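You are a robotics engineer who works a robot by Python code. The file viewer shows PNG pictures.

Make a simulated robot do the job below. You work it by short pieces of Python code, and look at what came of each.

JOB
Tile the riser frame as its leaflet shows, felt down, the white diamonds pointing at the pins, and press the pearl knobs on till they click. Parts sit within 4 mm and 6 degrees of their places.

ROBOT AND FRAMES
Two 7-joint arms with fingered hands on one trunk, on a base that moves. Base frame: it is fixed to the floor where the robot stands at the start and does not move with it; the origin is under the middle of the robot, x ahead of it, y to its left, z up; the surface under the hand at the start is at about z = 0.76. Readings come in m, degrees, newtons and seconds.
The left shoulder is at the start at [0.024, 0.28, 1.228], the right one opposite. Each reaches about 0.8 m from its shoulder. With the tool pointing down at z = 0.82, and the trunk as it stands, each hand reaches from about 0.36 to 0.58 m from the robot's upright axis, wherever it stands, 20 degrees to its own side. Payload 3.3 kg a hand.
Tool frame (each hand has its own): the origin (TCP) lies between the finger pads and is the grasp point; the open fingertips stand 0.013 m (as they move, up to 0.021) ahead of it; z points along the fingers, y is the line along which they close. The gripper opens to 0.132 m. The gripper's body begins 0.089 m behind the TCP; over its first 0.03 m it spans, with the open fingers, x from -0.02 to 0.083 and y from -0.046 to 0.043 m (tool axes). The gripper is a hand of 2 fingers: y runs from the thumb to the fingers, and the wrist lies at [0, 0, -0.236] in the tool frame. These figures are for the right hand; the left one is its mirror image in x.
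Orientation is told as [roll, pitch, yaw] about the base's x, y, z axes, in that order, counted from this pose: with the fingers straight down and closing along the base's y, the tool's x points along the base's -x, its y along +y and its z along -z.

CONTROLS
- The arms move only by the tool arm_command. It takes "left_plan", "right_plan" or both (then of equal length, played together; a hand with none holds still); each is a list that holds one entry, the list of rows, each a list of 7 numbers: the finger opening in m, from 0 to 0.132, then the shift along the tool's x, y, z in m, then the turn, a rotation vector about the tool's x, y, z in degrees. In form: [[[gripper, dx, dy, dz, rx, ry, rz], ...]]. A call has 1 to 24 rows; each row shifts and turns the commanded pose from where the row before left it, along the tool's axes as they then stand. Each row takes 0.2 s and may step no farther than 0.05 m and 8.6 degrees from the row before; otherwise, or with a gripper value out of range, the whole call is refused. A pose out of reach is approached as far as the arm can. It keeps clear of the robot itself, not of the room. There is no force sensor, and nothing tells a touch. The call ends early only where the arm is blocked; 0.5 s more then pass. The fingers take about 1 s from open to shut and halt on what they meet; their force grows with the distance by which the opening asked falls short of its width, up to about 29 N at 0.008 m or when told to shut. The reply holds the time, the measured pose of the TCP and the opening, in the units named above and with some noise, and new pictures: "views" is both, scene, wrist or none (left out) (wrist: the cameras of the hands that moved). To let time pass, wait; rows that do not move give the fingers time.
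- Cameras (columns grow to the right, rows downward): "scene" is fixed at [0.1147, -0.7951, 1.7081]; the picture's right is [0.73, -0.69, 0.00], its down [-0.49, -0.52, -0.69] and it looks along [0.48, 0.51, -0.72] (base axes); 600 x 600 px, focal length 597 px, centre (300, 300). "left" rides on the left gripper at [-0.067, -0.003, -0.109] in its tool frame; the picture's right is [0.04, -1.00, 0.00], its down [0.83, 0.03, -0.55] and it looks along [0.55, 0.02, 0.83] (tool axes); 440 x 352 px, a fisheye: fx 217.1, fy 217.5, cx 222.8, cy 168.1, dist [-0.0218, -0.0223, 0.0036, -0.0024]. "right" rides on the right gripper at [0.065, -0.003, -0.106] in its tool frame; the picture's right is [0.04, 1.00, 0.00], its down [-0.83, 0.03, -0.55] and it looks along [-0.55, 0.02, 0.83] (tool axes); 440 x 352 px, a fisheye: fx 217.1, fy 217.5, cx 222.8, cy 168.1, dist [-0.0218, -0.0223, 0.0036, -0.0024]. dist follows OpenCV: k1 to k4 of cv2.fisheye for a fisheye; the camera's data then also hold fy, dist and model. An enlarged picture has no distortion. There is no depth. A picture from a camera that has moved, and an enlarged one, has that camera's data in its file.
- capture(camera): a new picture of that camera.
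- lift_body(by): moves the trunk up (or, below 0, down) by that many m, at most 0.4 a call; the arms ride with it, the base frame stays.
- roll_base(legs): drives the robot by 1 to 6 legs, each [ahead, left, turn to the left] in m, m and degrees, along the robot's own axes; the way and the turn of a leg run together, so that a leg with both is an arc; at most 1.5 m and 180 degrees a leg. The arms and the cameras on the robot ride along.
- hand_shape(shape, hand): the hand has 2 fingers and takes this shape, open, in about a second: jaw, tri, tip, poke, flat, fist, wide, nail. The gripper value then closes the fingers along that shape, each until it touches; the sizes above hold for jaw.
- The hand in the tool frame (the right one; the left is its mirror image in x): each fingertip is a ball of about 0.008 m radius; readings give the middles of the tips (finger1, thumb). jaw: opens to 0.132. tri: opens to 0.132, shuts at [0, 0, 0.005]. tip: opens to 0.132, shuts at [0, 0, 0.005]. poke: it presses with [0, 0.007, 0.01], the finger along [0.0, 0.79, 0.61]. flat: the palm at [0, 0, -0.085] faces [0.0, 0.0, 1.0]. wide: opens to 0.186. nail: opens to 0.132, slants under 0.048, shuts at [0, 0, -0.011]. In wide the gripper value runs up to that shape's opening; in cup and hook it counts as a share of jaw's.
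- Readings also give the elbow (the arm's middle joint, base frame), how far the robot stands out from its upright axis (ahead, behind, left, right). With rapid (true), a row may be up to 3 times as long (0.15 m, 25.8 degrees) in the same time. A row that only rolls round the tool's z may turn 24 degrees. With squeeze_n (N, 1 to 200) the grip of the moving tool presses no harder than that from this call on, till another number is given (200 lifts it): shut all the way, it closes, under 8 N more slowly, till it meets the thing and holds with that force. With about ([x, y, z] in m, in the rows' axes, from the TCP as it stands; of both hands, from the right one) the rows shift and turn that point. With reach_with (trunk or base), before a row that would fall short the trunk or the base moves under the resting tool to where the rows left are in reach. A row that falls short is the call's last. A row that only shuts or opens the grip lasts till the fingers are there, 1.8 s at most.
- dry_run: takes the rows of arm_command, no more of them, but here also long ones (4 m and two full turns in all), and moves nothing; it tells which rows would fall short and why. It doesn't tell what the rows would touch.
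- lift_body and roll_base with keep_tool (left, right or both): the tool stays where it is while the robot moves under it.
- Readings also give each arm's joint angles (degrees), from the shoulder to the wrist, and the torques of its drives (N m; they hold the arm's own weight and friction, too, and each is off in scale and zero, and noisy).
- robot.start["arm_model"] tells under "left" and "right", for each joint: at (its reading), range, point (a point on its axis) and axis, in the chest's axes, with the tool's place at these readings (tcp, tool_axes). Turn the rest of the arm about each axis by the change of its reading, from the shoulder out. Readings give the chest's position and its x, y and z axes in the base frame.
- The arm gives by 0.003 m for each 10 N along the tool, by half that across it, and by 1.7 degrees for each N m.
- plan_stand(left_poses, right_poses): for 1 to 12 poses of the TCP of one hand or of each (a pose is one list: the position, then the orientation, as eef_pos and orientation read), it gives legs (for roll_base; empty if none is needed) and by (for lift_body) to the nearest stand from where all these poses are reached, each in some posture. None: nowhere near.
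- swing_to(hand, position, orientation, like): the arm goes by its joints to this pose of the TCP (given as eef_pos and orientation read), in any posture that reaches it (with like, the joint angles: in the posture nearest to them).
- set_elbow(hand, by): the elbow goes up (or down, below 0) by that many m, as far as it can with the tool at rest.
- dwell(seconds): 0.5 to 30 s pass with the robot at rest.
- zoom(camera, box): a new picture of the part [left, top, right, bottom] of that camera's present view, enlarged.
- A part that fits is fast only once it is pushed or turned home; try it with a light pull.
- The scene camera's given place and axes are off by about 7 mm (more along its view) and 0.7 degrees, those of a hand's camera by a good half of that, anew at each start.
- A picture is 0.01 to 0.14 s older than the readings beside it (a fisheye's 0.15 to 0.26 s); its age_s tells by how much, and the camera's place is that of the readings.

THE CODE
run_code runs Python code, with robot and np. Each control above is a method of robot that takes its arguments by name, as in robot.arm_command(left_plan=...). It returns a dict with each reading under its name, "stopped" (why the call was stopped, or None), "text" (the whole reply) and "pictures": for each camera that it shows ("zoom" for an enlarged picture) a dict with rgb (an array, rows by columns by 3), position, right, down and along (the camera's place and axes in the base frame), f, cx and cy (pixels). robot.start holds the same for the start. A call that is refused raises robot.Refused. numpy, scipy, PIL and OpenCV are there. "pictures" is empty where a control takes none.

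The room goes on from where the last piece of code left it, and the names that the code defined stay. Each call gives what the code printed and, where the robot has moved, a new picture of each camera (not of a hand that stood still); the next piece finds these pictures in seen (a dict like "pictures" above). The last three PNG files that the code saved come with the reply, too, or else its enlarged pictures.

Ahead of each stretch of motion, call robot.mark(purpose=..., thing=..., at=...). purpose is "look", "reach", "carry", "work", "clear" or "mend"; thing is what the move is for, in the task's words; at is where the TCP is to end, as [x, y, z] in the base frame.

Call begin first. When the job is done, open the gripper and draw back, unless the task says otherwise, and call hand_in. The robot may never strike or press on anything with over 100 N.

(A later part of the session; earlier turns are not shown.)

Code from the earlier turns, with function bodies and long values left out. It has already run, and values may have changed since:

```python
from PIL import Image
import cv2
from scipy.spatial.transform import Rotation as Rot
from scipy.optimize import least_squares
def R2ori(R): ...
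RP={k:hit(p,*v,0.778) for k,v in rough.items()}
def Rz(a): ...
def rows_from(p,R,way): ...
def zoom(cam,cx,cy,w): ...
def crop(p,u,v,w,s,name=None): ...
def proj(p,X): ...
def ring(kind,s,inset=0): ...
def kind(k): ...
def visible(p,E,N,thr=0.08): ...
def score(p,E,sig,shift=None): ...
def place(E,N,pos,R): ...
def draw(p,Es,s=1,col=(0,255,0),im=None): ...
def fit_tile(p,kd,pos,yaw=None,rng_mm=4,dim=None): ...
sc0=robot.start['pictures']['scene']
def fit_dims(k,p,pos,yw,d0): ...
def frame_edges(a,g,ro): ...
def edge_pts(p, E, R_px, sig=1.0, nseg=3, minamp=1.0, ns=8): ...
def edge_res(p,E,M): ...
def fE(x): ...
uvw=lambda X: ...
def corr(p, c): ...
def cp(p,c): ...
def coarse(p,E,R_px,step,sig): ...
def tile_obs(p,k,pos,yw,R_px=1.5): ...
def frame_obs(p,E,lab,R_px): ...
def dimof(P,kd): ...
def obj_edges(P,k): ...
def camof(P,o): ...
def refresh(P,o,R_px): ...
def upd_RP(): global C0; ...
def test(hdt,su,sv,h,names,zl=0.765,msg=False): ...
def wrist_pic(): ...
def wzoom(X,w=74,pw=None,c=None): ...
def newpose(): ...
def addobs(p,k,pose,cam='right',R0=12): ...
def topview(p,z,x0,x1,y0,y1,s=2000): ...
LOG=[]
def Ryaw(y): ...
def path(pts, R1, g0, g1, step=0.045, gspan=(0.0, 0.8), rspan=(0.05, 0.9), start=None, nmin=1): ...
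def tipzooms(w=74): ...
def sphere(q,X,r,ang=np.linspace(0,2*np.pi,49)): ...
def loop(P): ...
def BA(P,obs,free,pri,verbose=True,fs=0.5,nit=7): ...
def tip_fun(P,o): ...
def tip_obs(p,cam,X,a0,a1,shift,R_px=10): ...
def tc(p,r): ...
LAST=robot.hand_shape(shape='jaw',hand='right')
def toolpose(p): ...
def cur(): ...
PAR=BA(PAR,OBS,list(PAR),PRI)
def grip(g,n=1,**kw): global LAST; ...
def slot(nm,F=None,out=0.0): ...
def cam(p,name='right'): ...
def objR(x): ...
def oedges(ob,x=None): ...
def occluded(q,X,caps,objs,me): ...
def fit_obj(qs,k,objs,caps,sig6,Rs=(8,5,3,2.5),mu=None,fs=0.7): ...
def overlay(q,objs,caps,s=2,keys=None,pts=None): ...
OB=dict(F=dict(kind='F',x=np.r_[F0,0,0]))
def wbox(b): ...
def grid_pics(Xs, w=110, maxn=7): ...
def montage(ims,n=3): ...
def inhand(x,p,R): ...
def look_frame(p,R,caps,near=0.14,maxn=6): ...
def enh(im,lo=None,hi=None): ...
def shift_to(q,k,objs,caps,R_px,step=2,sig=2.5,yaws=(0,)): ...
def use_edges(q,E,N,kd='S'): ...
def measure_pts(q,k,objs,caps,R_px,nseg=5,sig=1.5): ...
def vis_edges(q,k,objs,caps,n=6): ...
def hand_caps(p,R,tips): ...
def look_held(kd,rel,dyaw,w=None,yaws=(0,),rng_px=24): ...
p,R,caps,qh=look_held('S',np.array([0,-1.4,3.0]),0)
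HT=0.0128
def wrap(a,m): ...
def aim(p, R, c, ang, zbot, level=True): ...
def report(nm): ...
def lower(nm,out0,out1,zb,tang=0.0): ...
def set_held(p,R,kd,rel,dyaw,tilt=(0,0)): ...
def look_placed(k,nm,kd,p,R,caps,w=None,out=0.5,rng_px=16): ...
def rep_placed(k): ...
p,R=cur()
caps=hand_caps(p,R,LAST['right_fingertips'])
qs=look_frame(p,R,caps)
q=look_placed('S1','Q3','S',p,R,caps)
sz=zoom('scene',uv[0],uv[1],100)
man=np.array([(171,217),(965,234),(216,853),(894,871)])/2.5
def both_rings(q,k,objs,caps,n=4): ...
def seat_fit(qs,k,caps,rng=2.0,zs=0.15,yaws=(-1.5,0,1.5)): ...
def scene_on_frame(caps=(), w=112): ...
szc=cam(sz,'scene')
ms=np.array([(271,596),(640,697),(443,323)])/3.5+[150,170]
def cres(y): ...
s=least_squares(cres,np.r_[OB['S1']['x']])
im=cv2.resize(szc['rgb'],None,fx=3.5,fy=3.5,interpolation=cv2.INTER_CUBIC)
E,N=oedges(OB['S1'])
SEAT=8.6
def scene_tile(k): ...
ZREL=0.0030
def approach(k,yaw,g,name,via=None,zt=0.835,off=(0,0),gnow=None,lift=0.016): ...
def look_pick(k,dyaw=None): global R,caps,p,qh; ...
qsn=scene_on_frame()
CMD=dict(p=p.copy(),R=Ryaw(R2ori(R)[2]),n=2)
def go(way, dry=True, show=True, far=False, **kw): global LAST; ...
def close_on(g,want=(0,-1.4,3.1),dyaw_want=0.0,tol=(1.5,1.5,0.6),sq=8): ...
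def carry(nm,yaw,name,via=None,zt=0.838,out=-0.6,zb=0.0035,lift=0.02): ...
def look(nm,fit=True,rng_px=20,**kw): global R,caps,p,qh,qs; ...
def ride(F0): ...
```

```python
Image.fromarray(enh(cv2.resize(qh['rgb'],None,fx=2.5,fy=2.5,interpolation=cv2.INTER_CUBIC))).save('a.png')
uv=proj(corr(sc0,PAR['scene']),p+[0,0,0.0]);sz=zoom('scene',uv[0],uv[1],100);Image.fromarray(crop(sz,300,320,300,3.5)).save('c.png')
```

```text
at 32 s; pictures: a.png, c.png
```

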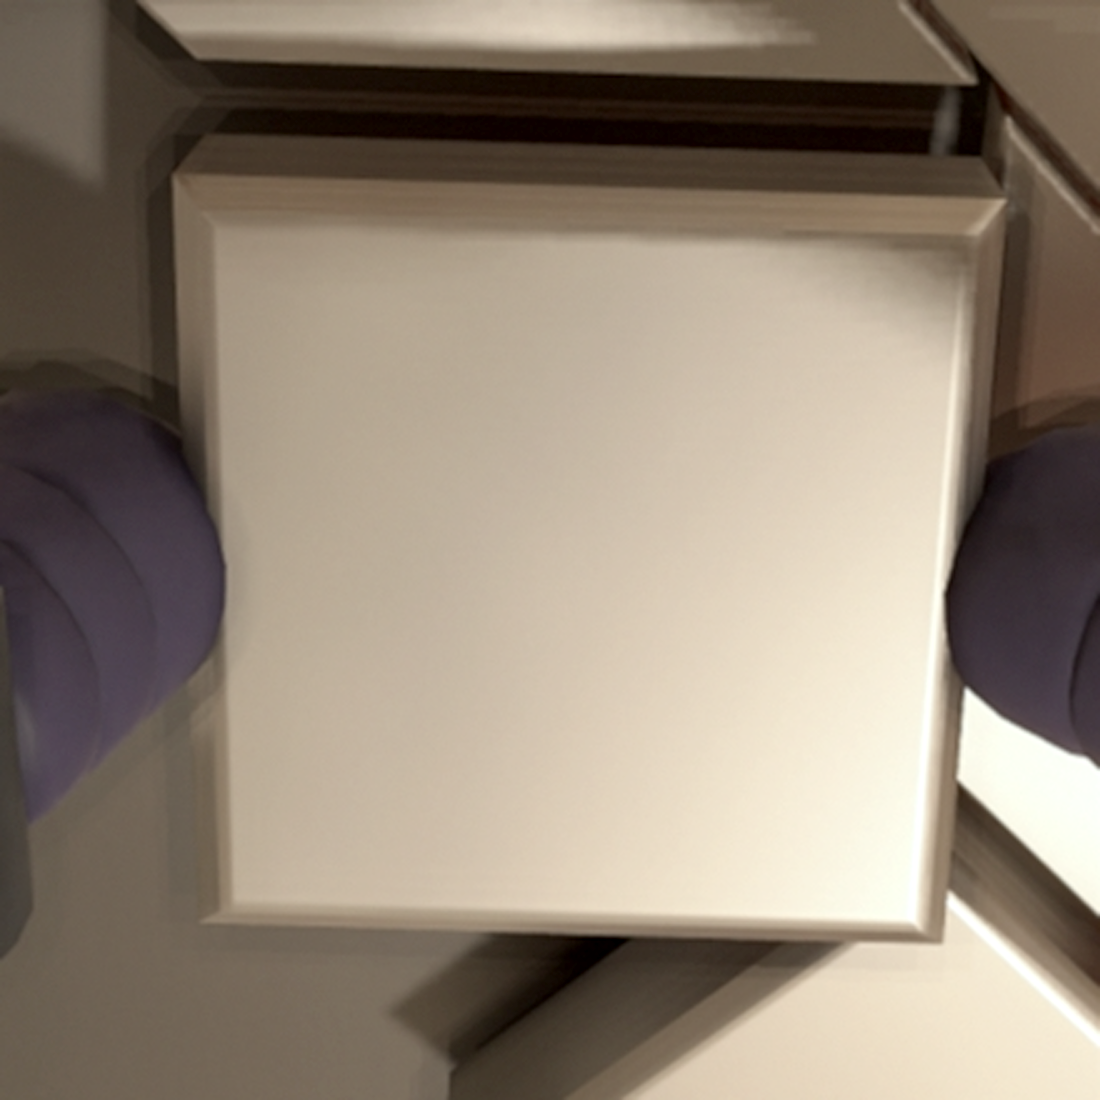

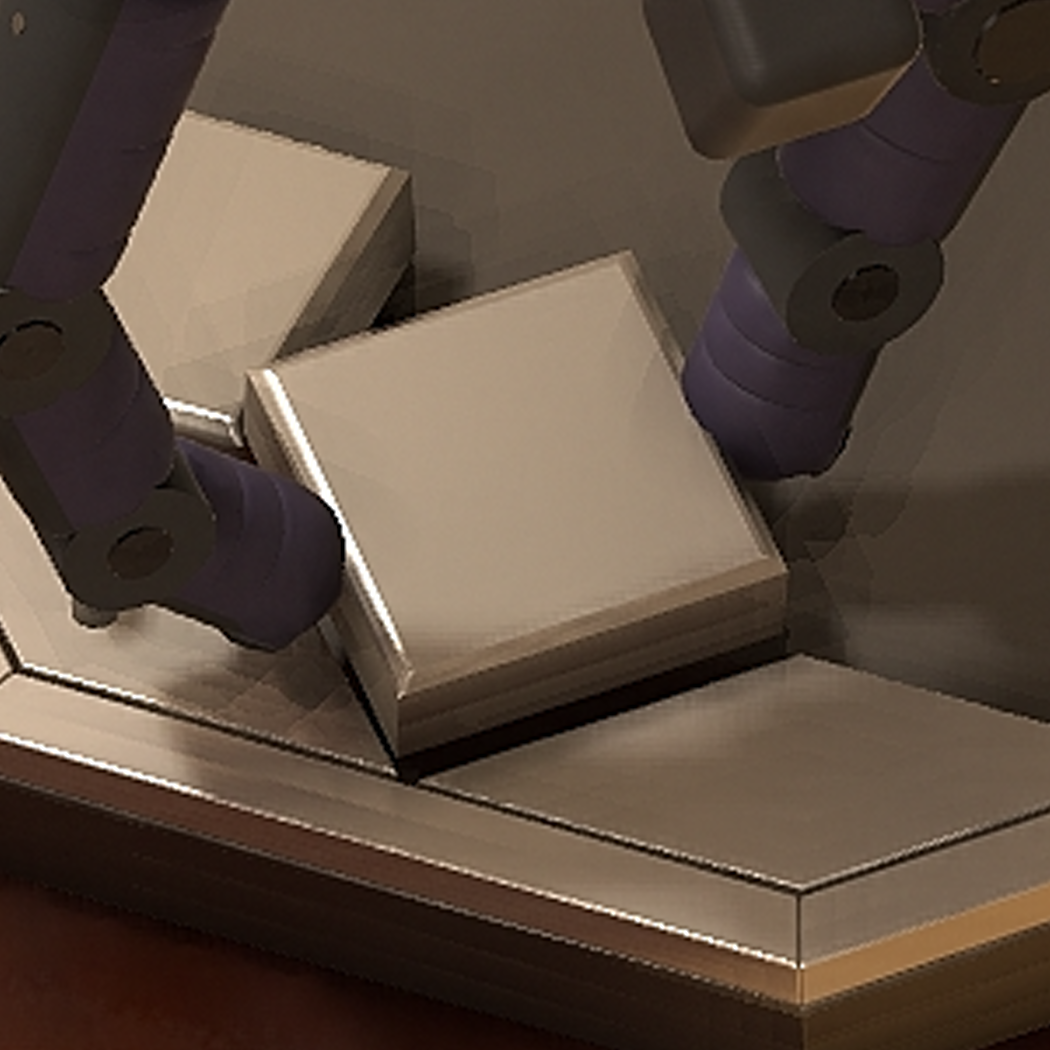

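```python
man=np.array([(211,135),(980,158),(173,174),(1006,200),(200,922),(942,942)])/2.5
def cres(y):
    h=0.04106/2;X=np.array([[-h,-h,-HT],[-h,h,-HT],[-h,-h,-0.0015],[-h,h,-0.0015],[h,-h,-0.0015],[h,h,-0.0015]])
    return (proj(qh,X@objR(y).T+y[:3]/1000)-man).ravel()
s=least_squares(cres,OB['H']['x']);print(s.x.round(2),s.fun.round(1),'in hand',(R.T@(s.x[:3]-p*1000)).round(2));OB['H']['x']=s.x;report('Q4')
def corners(k,z):
    ob=OB[k];rg_=ring(ob['kind'],dimof(PAR,ob['kind'])['s']);return np.c_[rg_,np.full(4,z)]@objR(ob['x']).T*1000+ob['x'][:3]-[0,0,OB['F']['x'][2]]
seat_fit(qs,'S1',caps,rng=1.5);rep_placed('S1')
print(corners('H',-HT).round(1));print(corners('S1',-0.0015).round(1))
Image.fromarray(montage([overlay(q,OB,caps,2) for q in [qh,qs[2]]],2)).save('a.png')
```

```text
[ 620.61 -105.39  797.15   72.66    1.2   -11.26] [-0.7 -0.1 -0.2 -0.   0.6  0.3 -0.1 -0.1  0.  -0.7  0.4  0.6] in hand [ 0.67 -0.    1.96]
Q4 radial -2.05 tang -2.09 yaw 0.47 bottom over frame top 3.38
S1 Q3 radial 0.44 tang 0.15 yaw -0.24 top over frame 8.61 tilt -0.0 0.0 34 0.7
[[ 607.5  -77.6    7.8]
 [ 595.5 -116.1   -0.2]
 [ 634.7 -128.2   -1.1]
 [ 646.8  -89.8    7. ]]
[[624.3 -23.5   7.1]
 [587.7 -42.1   7.1]
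 [606.3 -78.7   7.1]
 [642.9 -60.1   7.1]]
at 32 s; pictures: a.png
```

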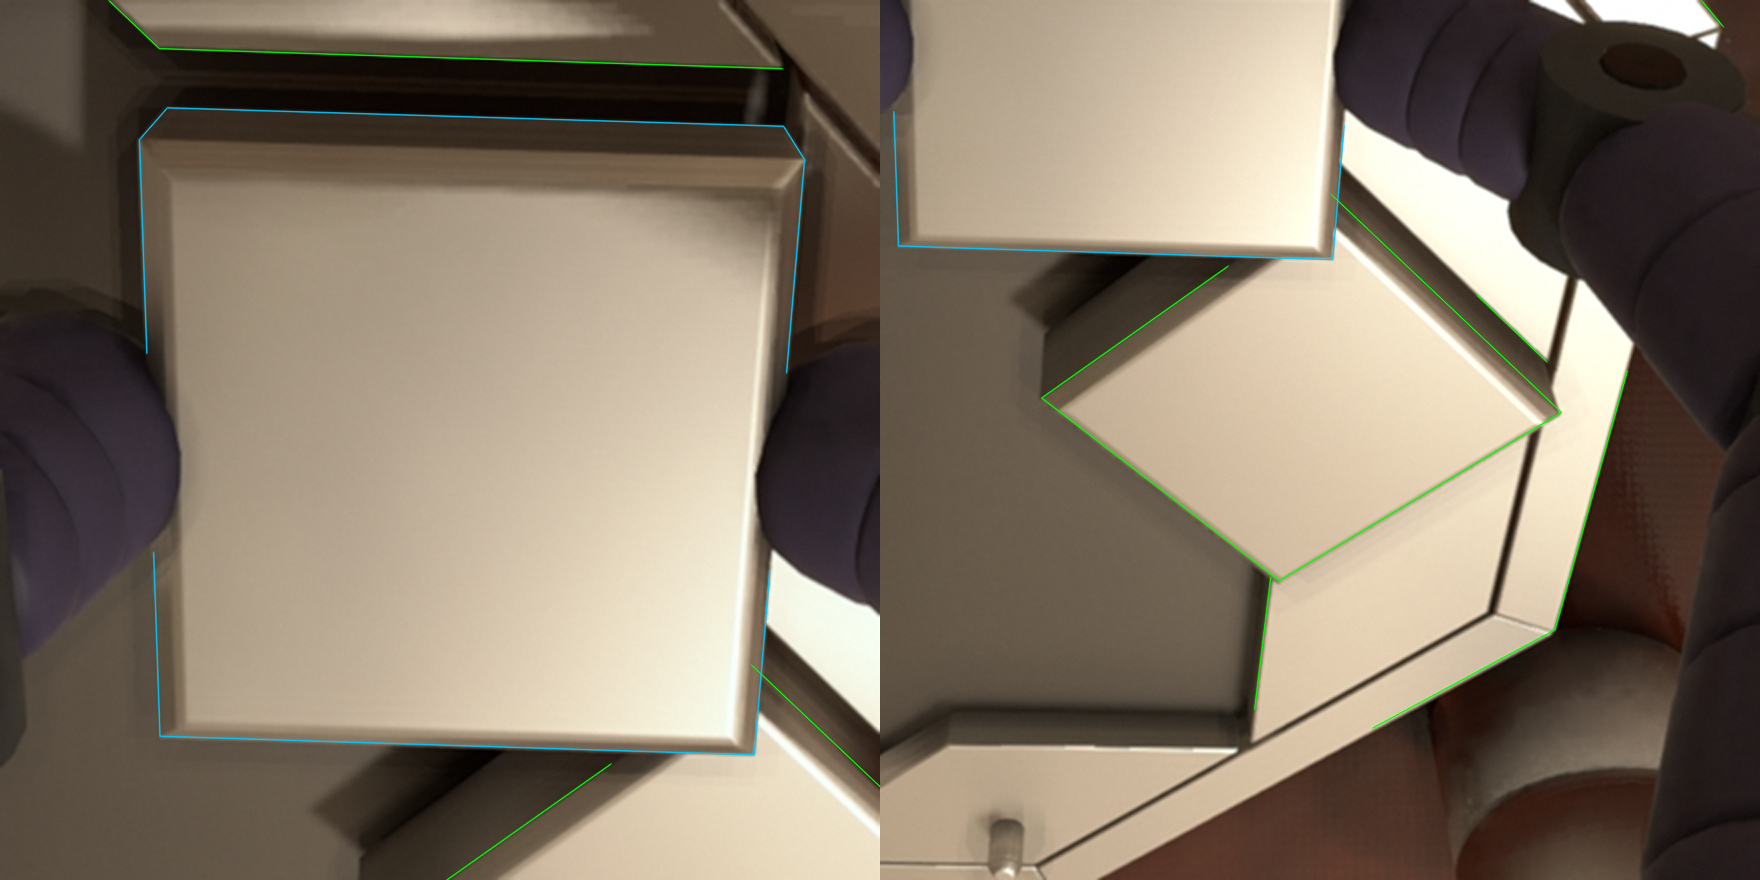

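```python
def held_now(p,R):
    h=OB['H'];h['T']=(R.T@(h['x'][:3]-p*1000),R.T@objR(h['x']))
def predict_held(p,R):
    h=OB['H'];Rt=R@h['T'][1];yaw=np.degrees(np.arctan2(Rt[1,0],Rt[0,0]))
    s=least_squares(lambda y:Rot.from_matrix(objR(np.r_[0,0,0,y])@Rt.T).as_rotvec(),[yaw,0,0])
    h['x']=np.r_[p*1000+R@h['T'][0],s.x]
def look(nm,fit=True,rng_px=20,tilt=1.5,placed=(),**kw):
    global p,R,caps,qh,qs
    h=OB['H'];p,R=cur();caps=hand_caps(p,R,LAST['right_fingertips']);predict_held(p,R)
    qh=cam(wzoom(h['x'][:3]/1000-[0,0,0.003],96 if h['kind']=='S' else 135))
    if fit:
        shift_to(qh,'H',OB,caps,rng_px);fit_obj([qh],'H',OB,caps,[3,3,1.5,3,tilt,tilt],Rs=(9,7,5,3.5,3));held_now(p,R)
        h['rel']=h['T'][0];print('held',h['x'].round(2),h['n'],round(h['med'],2),'in hand',h['rel'].round(2),round(h['x'][3]-R2ori(R)[2],2))
    F0=OB['F']['x'].copy();qs=look_frame(p,R,caps,**kw);ride(F0);report(nm)
    Image.fromarray(montage([overlay(q,OB,caps,1.3) for q in [qh]+qs[:5]])).save('a.png')
held_now(p,R)
zf=OB['F']['x'][2]/1000;c,ang=slot('Q4',OB['F']['x'],out=-0.4);c=c+(Rz(ang)@[0,0.0005,0])[:2]
P,R1=aim(p,R,c,ang,zf+0.004,level=True);print(P-p,R2ori(R1))
robot.mark(purpose='mend',thing='square tile 2 (level it off its neighbour)',at=[float(v) for v in P])
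d1=Rz(ang)@[0.001,0.0018,0.003];rv=Rot.from_matrix(R1@R.T).as_rotvec()
way=[(0,p+d1,R),(0,(p+d1+P)/2+[0,0,0.0005],Rot.from_rotvec(rv*0.5).as_matrix()@R),(0,P,R1),(0,P,R1),(0,P,R1)]
if go(way): look('Q4',rng_px=8,tilt=3)
```

```text
[ 0.0003 -0.0002  0.0007] [-1.3223 11.414  71.4335]
t 34.4 stop None meas-cmd mm [ 0.6 -1.1 -1.9] deg [-0.26 -0.04 -0.03] w 0.0375 tips [[-0.0003, 0.0258, 0.0044], [0.0004, -0.0264, 0.0044]] q [-40.1, 110.6, 1.8, 112.8, -57.4, 1.3, 16.6]
held [ 620.73 -108.83  798.47   72.59    1.25    2.41] 32 0.28 in hand [ 2.99 -0.19  0.82] 1.17
frame [684.09 -74.41 780.53   4.78  -0.04  -0.06] sd [0.1  0.07 0.28 0.06 0.13 0.11] 85 0.15 change [ 0.14 -1.43 -0.68  0.09 -0.04 -0.06]
Q4 radial 1.04 tang 1.73 yaw 0.31 bottom over frame top 5.15
at 34 s; pictures: scene, right, a.png
```

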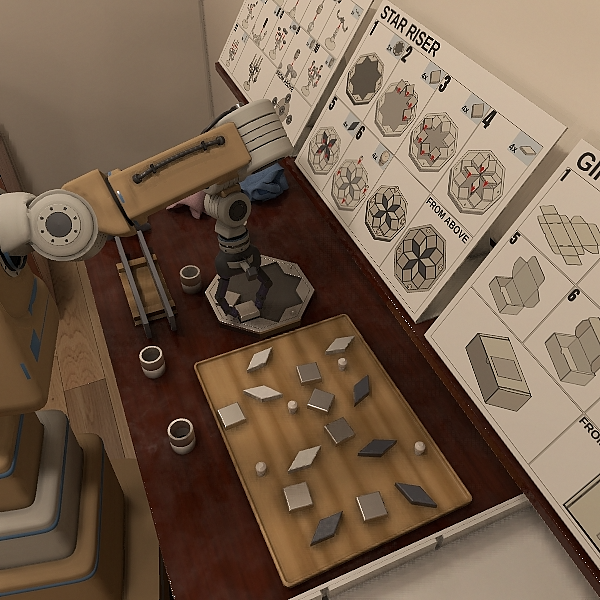

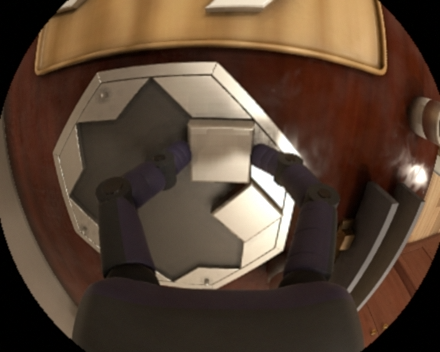

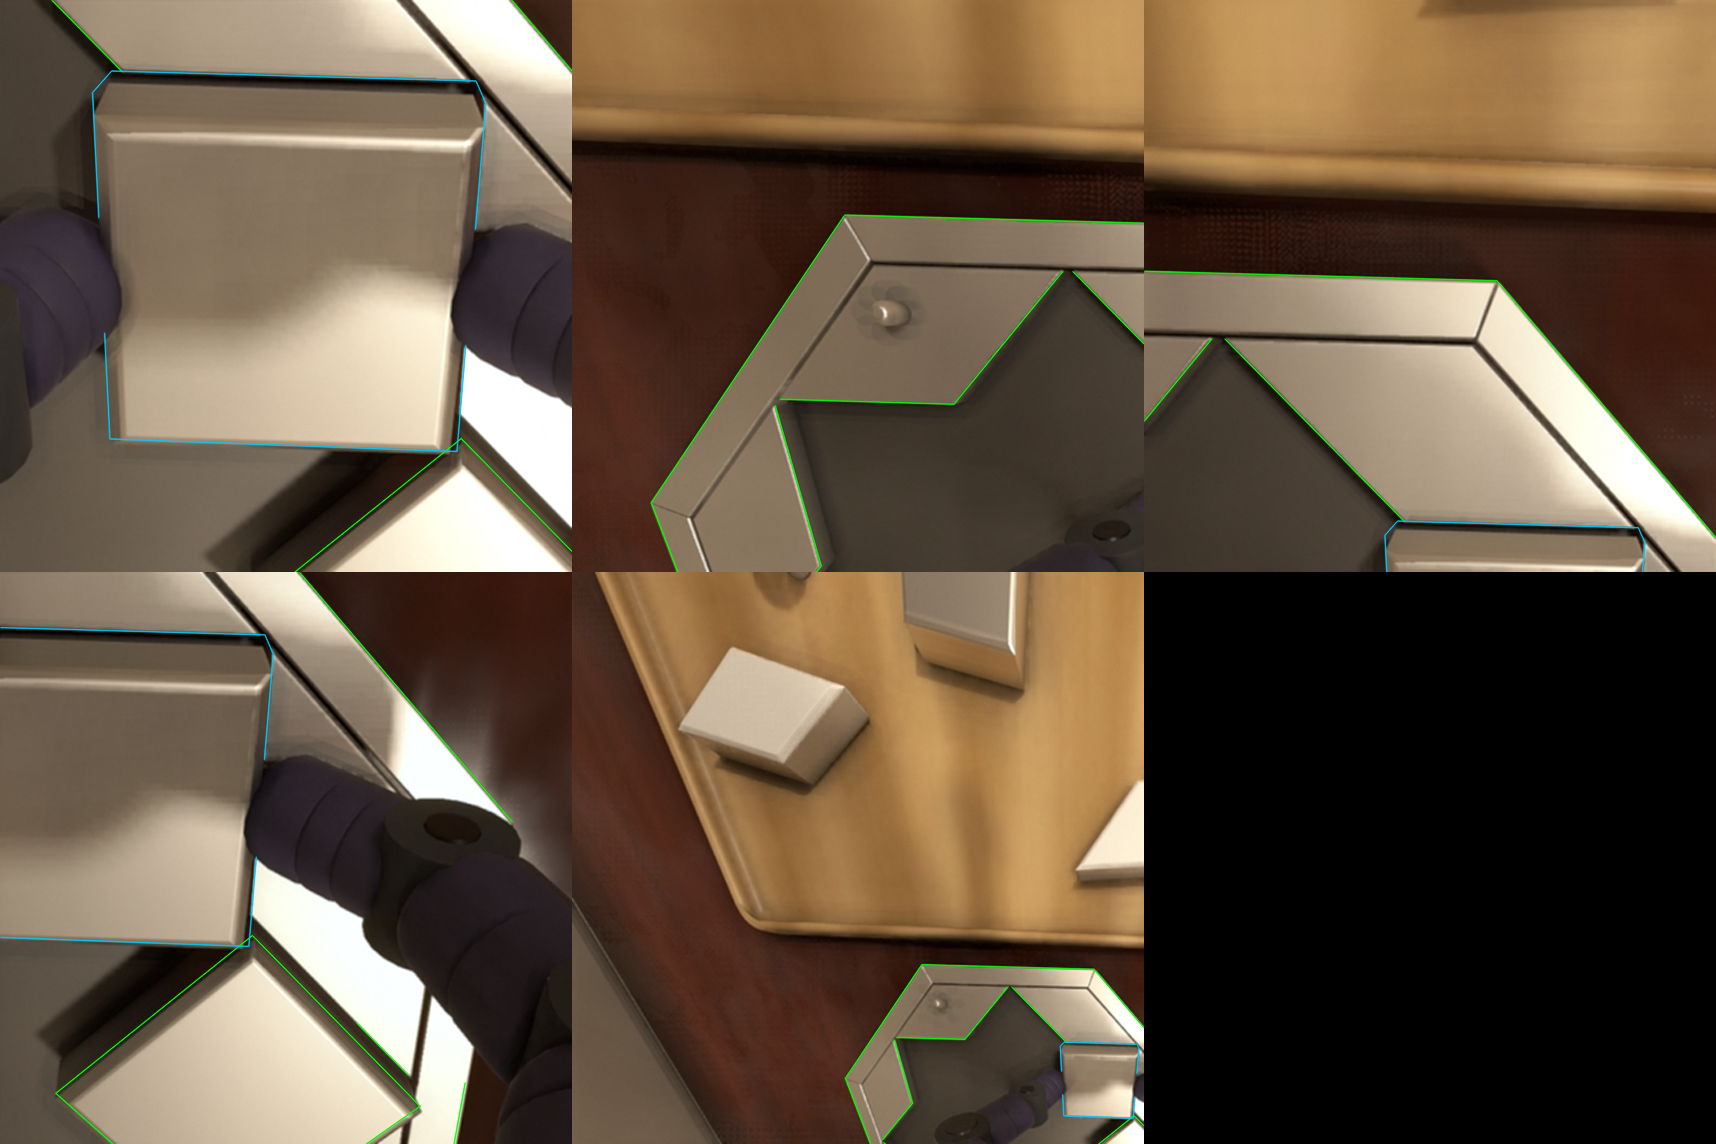

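```python
Image.fromarray(enh(cv2.resize(qh['rgb'],None,fx=3,fy=3,interpolation=cv2.INTER_CUBIC),10,220)).save('a.png')
uv=proj(corr(sc0,PAR['scene']),p+[0,0,0.0]);sz=zoom('scene',uv[0],uv[1],100);Image.fromarray(crop(sz,300,320,300,3.5)).save('c.png')
```

```text
at 34 s; pictures: a.png, c.png
```

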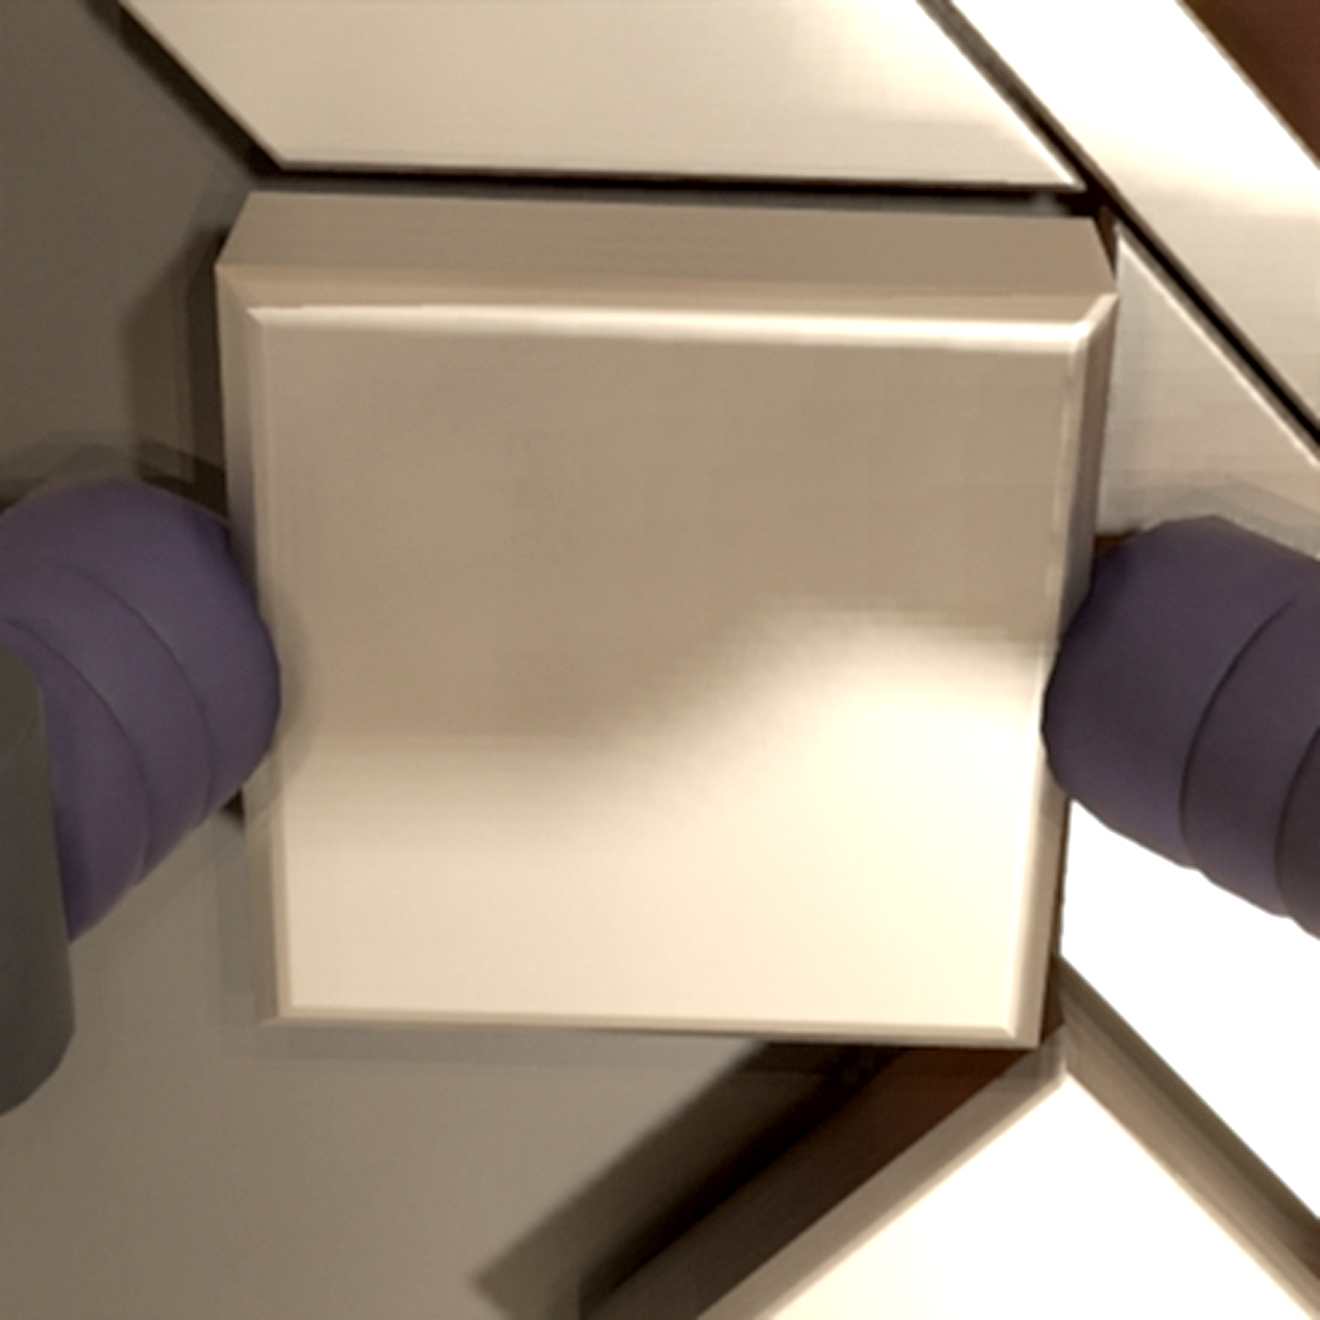

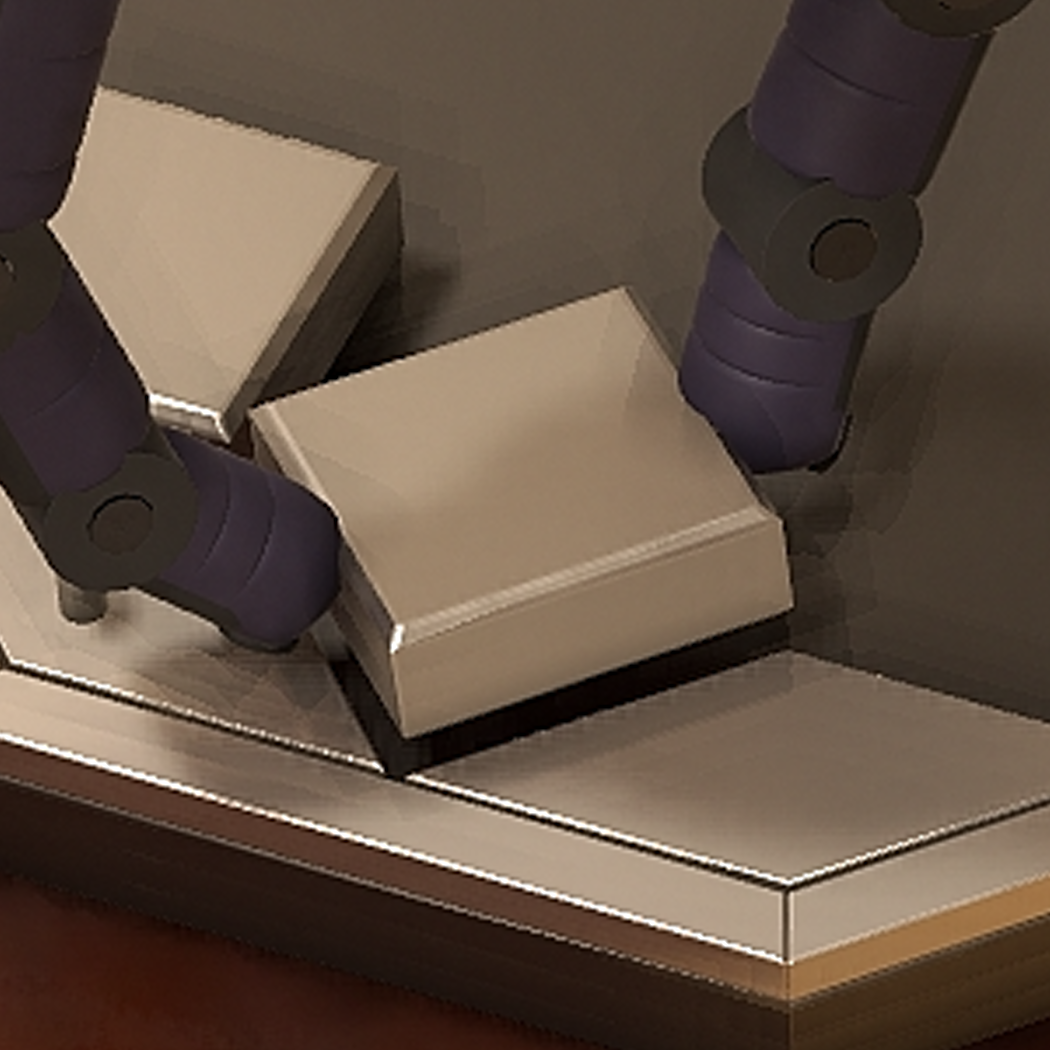

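```python
def manual_sq(q,pts,scale):
    man=np.array(pts)/scale
    def cres(y):
        h=0.04106/2;X=np.array([[-h,-h,-HT],[-h,h,-HT],[-h,-h,-0.0015],[-h,h,-0.0015],[h,-h,-0.0015],[h,h,-0.0015]])
        return (proj(q,X@objR(y).T+y[:3]/1000)-man).ravel()
    s=least_squares(cres,OB['H']['x']);OB['H']['x']=s.x;held_now(p,R);print(s.x.round(2),s.fun.round(1),'in hand',OB['H']['T'][0].round(2))
manual_sq(qh,[(250,192),(1090,219),(216,265),(1117,294),(258,1023),(1038,1047)],3);report('Q4')
print(corners('H',-HT).round(1));print(corners('S1',-0.0015).round(1))
```

```text
[ 621.51 -106.59  796.77   72.06   -0.48    7.23] [ 0.5  0.2  0.  -0.1 -0.3  0.2  0.2 -0.2 -0.3  0.  -0.1 -0.1] in hand [ 0.33 -0.19  2.02]
Q4 radial -0.19 tang 1.12 yaw -0.22 bottom over frame top 3.54
[[ 607.9  -82.5    0.8]
 [ 595.3 -121.2    5.9]
 [ 634.4 -133.8    6.3]
 [ 646.9  -95.1    1.1]]
[[624.3 -25.    7.1]
 [587.8 -43.7   7.1]
 [606.4 -80.2   7.1]
 [643.  -61.6   7.1]]
at 34 s; pictures: none, as the robot has not moved
```

```python
zf=OB['F']['x'][2]/1000;c,ang=slot('Q4',OB['F']['x'],out=-0.3);c=c+(Rz(ang)@[0,0.0003,0])[:2]
P,R1=aim(p,R,c,ang,zf+0.0025,level=True);print(P-p,R2ori(R1))
robot.mark(purpose='carry',thing='square tile 2 to its slot',at=[float(P[0]),float(P[1]),float(P[2]-0.005)])
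rv=Rot.from_matrix(R1@R.T).as_rotvec()
way=[(0,(p+P)/2,Rot.from_rotvec(rv*0.5).as_matrix()@R),(0,P,R1),(0,P,R1),(0,P,R1)]
def near_bg(q,M,objs,caps,me,dpx=4.0):
    # measured points that lie on a known edge of something else
    S=[vis_edges(q,k,{kk:v for kk,v in objs.items() if kk!=me},caps,3) for k in objs if k!=me];S=np.vstack(S+[np.zeros((0,2,3))])
    if not len(S) or not len(M): return np.zeros(len(M),bool)
    uv=proj(q,S);a=uv[:,0];d=uv[:,1]-a;t=np.clip(((M[:,None,2:4]-a)*d).sum(2)/(d*d).sum(1),0,1)
    return np.linalg.norm(M[:,None,2:4]-a-t[...,None]*d,axis=2).min(1)<dpx
def fit_held(qh,caps,sig6,Rs=(6,4.5,3,2.5),ysh=(-1.2,0,1.2),pit=(0,)):
    h=OB['H'];x0=h['x'].copy();res=[];Rr=cur_R
    for dy in ysh:
        for dp in pit:
            c=x0[:3]+objR(x0)@[0,0,-2.0];Rn=Rot.from_rotvec(Rr[:,1]*np.radians(dp)).as_matrix()@objR(x0)
            y=least_squares(lambda y:Rot.from_matrix(objR(np.r_[0,0,0,y])@Rn.T).as_rotvec(),x0[3:]).x
            h['x']=np.r_[c-Rn@[0,0,-2.0]+Rr[:,1]*dy,y];fit_obj([qh],'H',OB,caps,sig6,Rs=Rs)
            M=h['M'][0];r=edge_res(qh,oedges(h)[0],M);good=(abs(r)<0.9)&~near_bg(qh,M,OB,caps,'H',1.5)
            res.append((good.sum()+0.3*(abs(r)<0.9).sum()-0.3*np.sum(((h['x']-x0)/np.array(sig6))[[2]]**2),h['x'].copy(),h['n'],h['med']))
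    b=max(res,key=lambda t:t[0]);h['x'],h['n'],h['med']=b[1:];return b[0]
def look(nm,fit=True,pit=(0,),tilt=1.0,**kw):
    global p,R,caps,qh,qs,cur_R
    h=OB['H'];p,R=cur();cur_R=R;caps=hand_caps(p,R,LAST['right_fingertips']);predict_held(p,R)
    qh=cam(wzoom(h['x'][:3]/1000-[0,0,0.003],96 if h['kind']=='S' else 135))
    F0=OB['F']['x'].copy();qs=look_frame(p,R,caps,**kw);ride(F0)
    if fit:
        sc_=fit_held(qh,caps,[1,1,0.8,1.5,tilt,tilt],pit=pit);held_now(p,R)
        h['rel']=h['T'][0];print('held',h['x'].round(2),h['n'],round(sc_,1),round(h['med'],2),'in hand',h['rel'].round(2),round(h['x'][3]-R2ori(R)[2],2))
    report(nm)
    Image.fromarray(overlay(qh,OB,caps,2.2)).save('a.png')
if go(way): look('Q4',pit=(-3,-1.5,0,1.5,3,4.5),tilt=1.5)
```

```text
[-0.0007 -0.001  -0.0009] [-0.8916  4.3021 71.7262]
t 35.9 stop None meas-cmd mm [ 0.7  0.7 -0.5] deg [-0.12 -0.02 -0.33] w 0.0376 tips [[-0.0003, 0.0258, 0.0044], [0.0004, -0.0264, 0.0044]] q [-13.8, 103.3, -20.4, 116.3, -56.4, -3.6, 10.8]
frame [684.03 -73.83 781.42   4.76   0.03  -0.04] sd [0.09 0.06 0.18 0.05 0.13 0.1 ] 99 0.23 change [-0.05  0.58  0.89 -0.02  0.03 -0.04]
held [ 621.15 -105.87  797.1    71.96    0.92    1.18] 30 35.4 0.29 in hand [ 0.34 -0.31  1.79] 0.53
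Q4 radial -0.72 tang -0.28 yaw -0.30 bottom over frame top 2.88
at 36 s; pictures: scene, right, a.png
```

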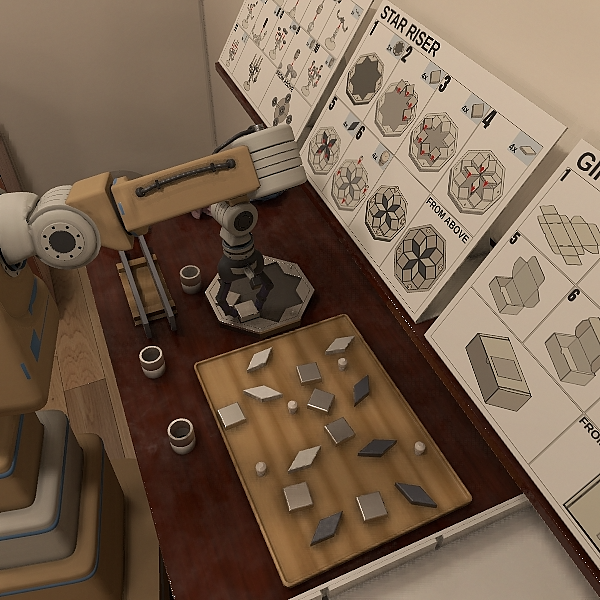

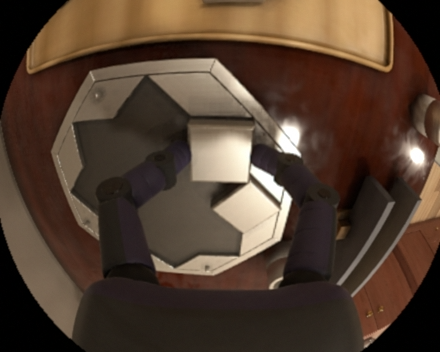

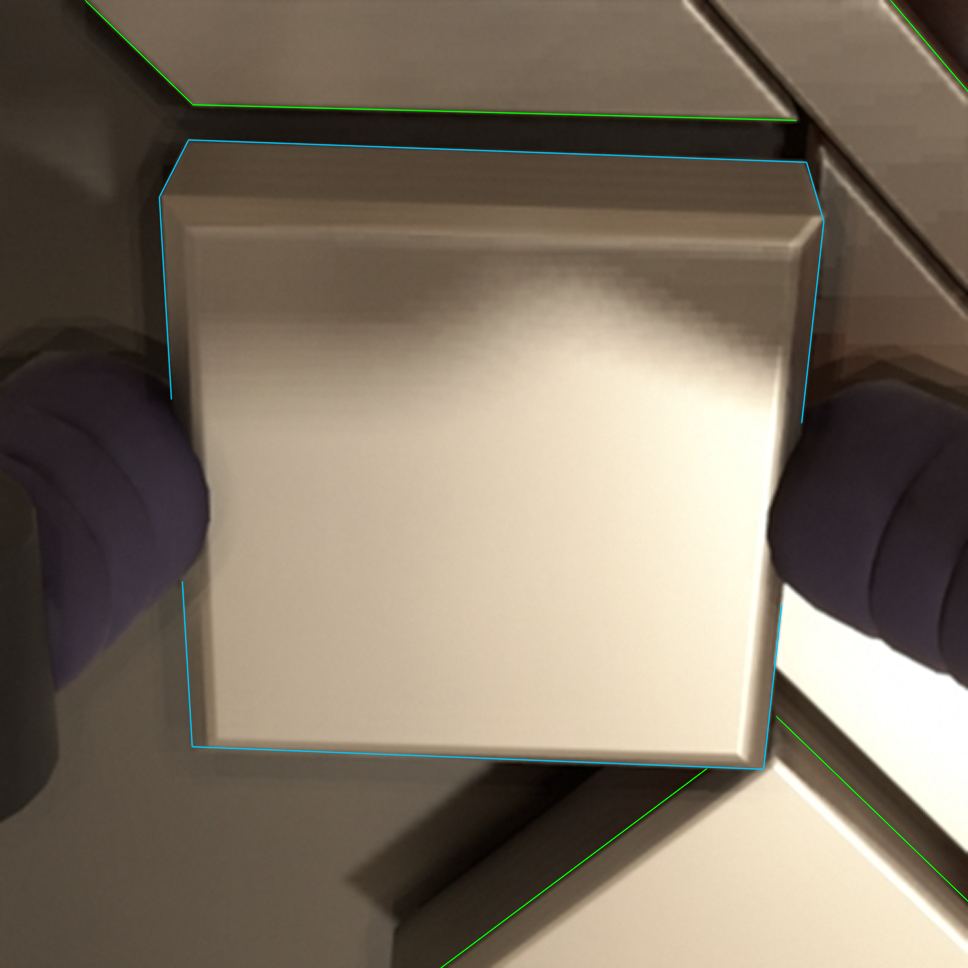

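```python
def release(k,nm,name,g):
    global p,R,caps,qs
    p,R=cur();robot.mark(purpose='clear',thing=name,at=[float(p[0]),float(p[1]),float(p[2]+0.02)])
    grip(g);kd=OB['H']['kind'];yaw=OB['H']['x'][3];del OB['H'];p,R=cur();caps=hand_caps(p,R,LAST['right_fingertips'])
    c,ang=slot(nm,OB['F']['x'],out=0.5);a0=ang-(45 if kd=='S' else 0)
    OB[k]=dict(kind=kd,x=np.r_[c*1000,OB['F']['x'][2]+SEAT,a0,0,0],slot=nm,skip=[2,3],ek='D')
    F0=OB['F']['x'].copy();qs=look_frame(p,R,caps);ride(F0)
    q=cam(wzoom(OB[k]['x'][:3]/1000,96 if kd=='S' else 135));seat_fit([q],k,caps);rep_placed(k)
    Image.fromarray(overlay(q,OB,caps,2.2)).save('a.png')
zb=(1.3-OB['H']['rel'][2])/1000
way=lower('Q4',0.0,1.2,zb)
if go(way):
    look('Q4',fit=False)
```

```text
t 37.2 stop None meas-cmd mm [2.  1.1 0.6] deg [-0.12  0.05  0.06] w 0.0376 tips [[-0.0003, 0.0258, 0.0044], [0.0004, -0.0264, 0.0044]] q [-13.9, 103.1, -20.6, 116.2, -56.2, -3.7, 10.1]
frame [684.67 -72.44 781.27   4.8    0.04  -0.02] sd [0.08 0.06 0.2  0.09 0.13 0.11] 84 0.32 change [ 0.64  1.39 -0.16  0.04  0.04 -0.02]
Q4 radial 0.87 tang 1.04 yaw 0.29 bottom over frame top 0.70
at 37 s; pictures: scene, a.png
```

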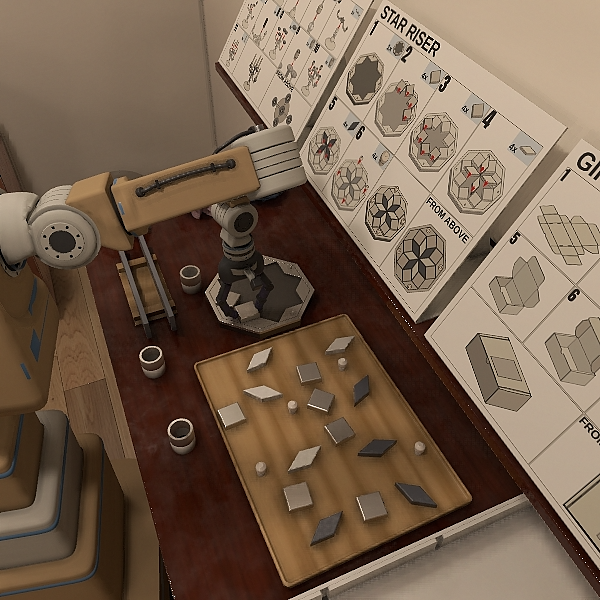

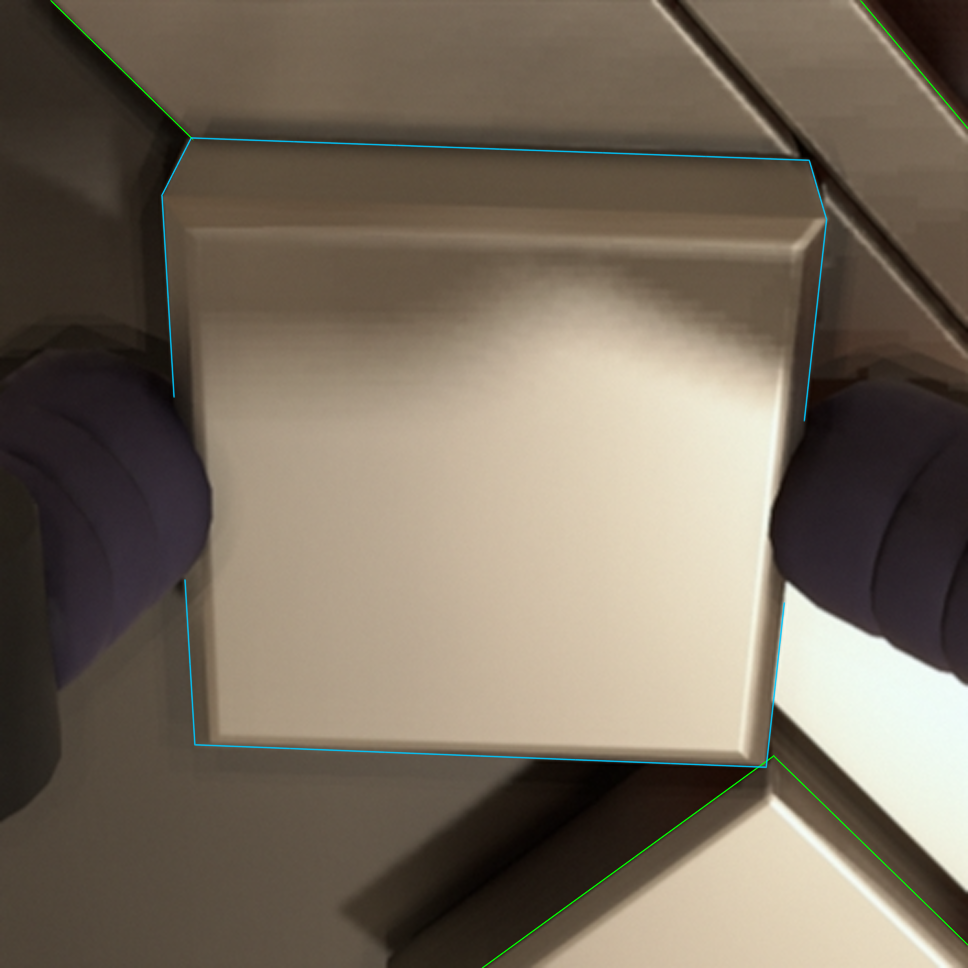

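```python
uv=proj(corr(sc0,PAR['scene']),p+[0,0,0.0]);sz=zoom('scene',uv[0],uv[1],100);Image.fromarray(enh(crop(sz,230,330,180,6),10,200)).save('c.png')
print(LAST['right_joint torques'],LOG[-2][1]['right_joint torques'])
pin=OB['F']['x'][:3]/1000+Rz(OB['F']['x'][3]+180)@[0.1012,0,0.009];print(R.T@(pin-p)*1000)
q=cam(wzoom(pin,90));Image.fromarray(enh(cv2.resize(q['rgb'],None,fx=2,fy=2,interpolation=cv2.INTER_CUBIC))).save('b.png')
```

```text
[5.0, 11.41, 3.51, 0.05, -0.2, 0.15, 0.02] [5.6, 12.21, 3.47, 0.0, -0.07, 0.11, 0.0]
[-12.7681  42.9762   4.7217]
at 37 s; pictures: c.png, b.png
```

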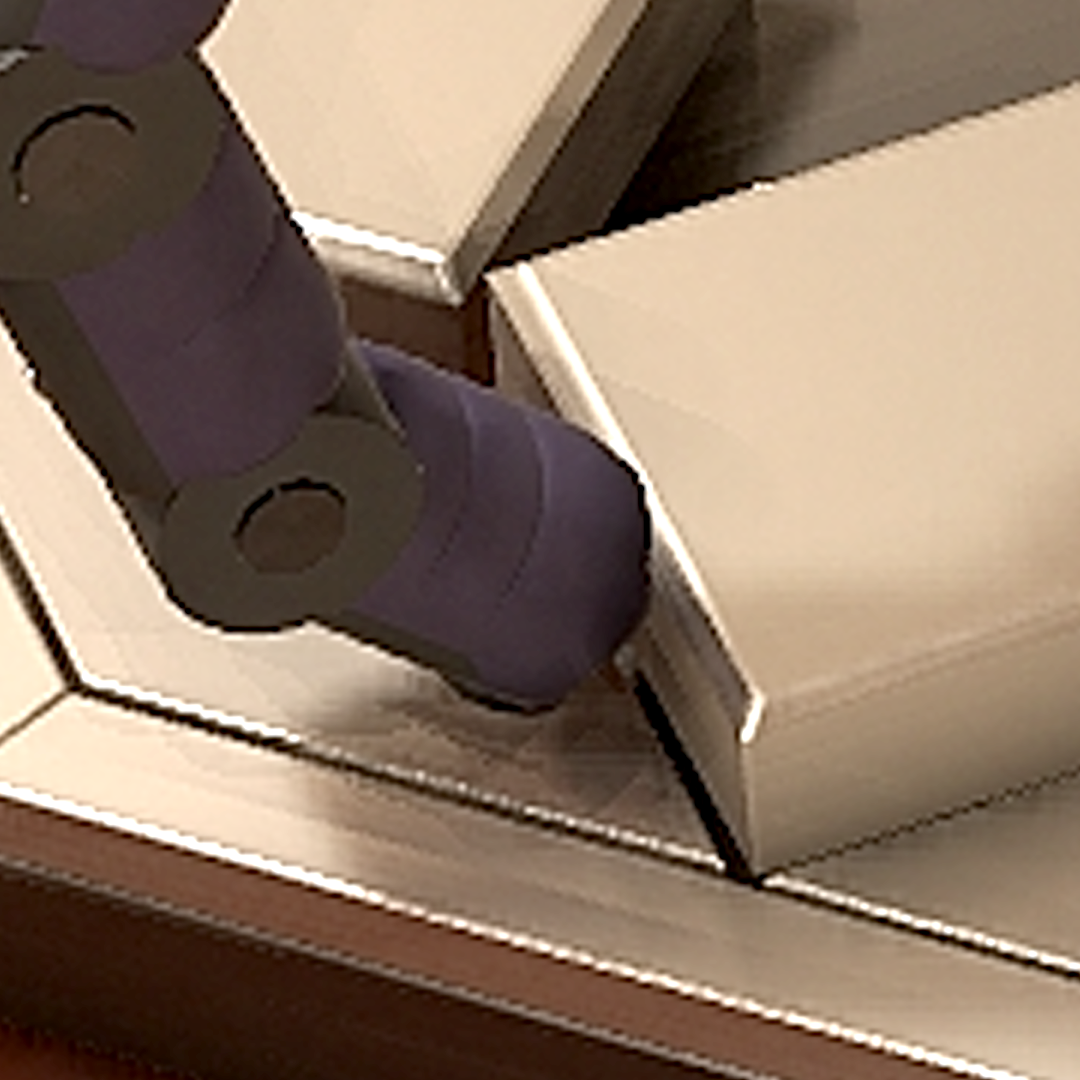

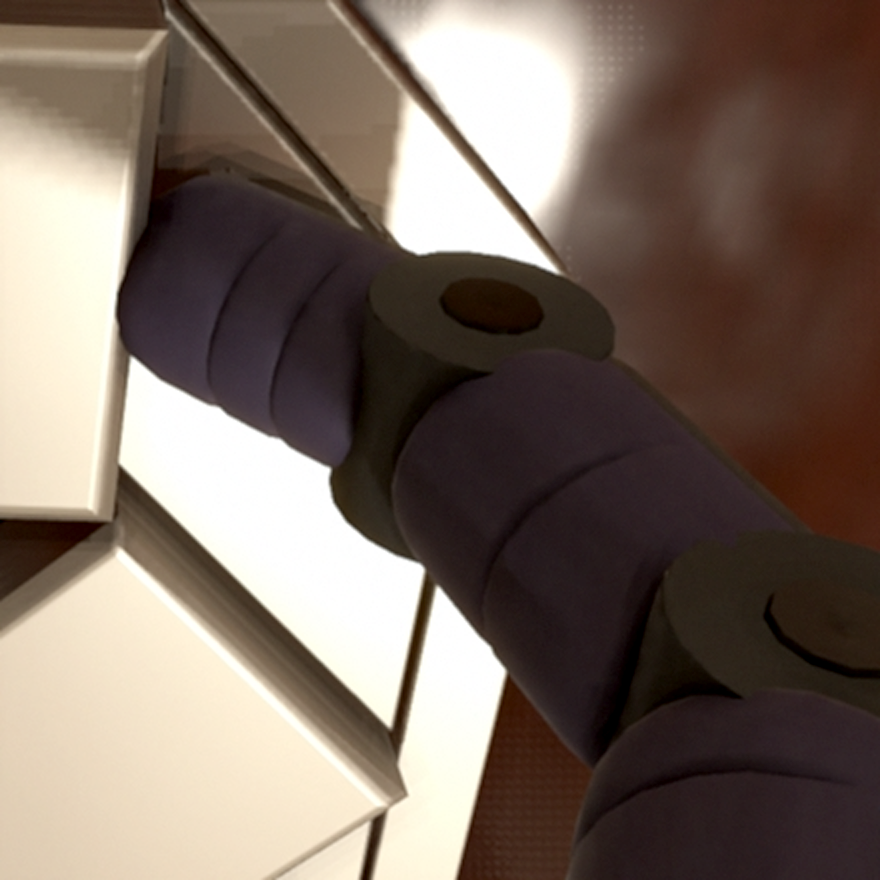

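```python
def nudge(nm,rad,tang,dz,dyaw=0.0,split=True):
    c,ang=slot(nm,OB['F']['x']);d=Rz(ang)@[rad/1000,tang/1000,0];R1=Rz(dyaw)@R
    w=[(0,p+d,R1)]*(1 if split else 0)+[(0,p+d+[0,0,dz/1000],R1)]*3
    return go(w)
if nudge('Q4',-0.1,-1.3,-1.5,-0.3): look('Q4',fit=False)
```

```text
t 38.1 stop None meas-cmd mm [ 0.4  0.6 -0.1] deg [-0.1   0.12  0.25] w 0.0377 tips [[-0.0005, 0.0256, 0.0041], [0.0004, -0.0264, 0.0044]] q [-14.1, 102.8, -20.3, 116.2, -56.3, -3.8, 10.1]
frame [684.15 -72.38 779.53   4.75   0.01  -0.06] sd [0.08 0.05 0.17 0.06 0.12 0.1 ] 93 0.25 change [-0.52  0.06 -1.73 -0.05  0.01 -0.06]
Q4 radial 1.52 tang -0.15 yaw 0.25 bottom over frame top 0.32
at 38 s; pictures: scene, a.png
```

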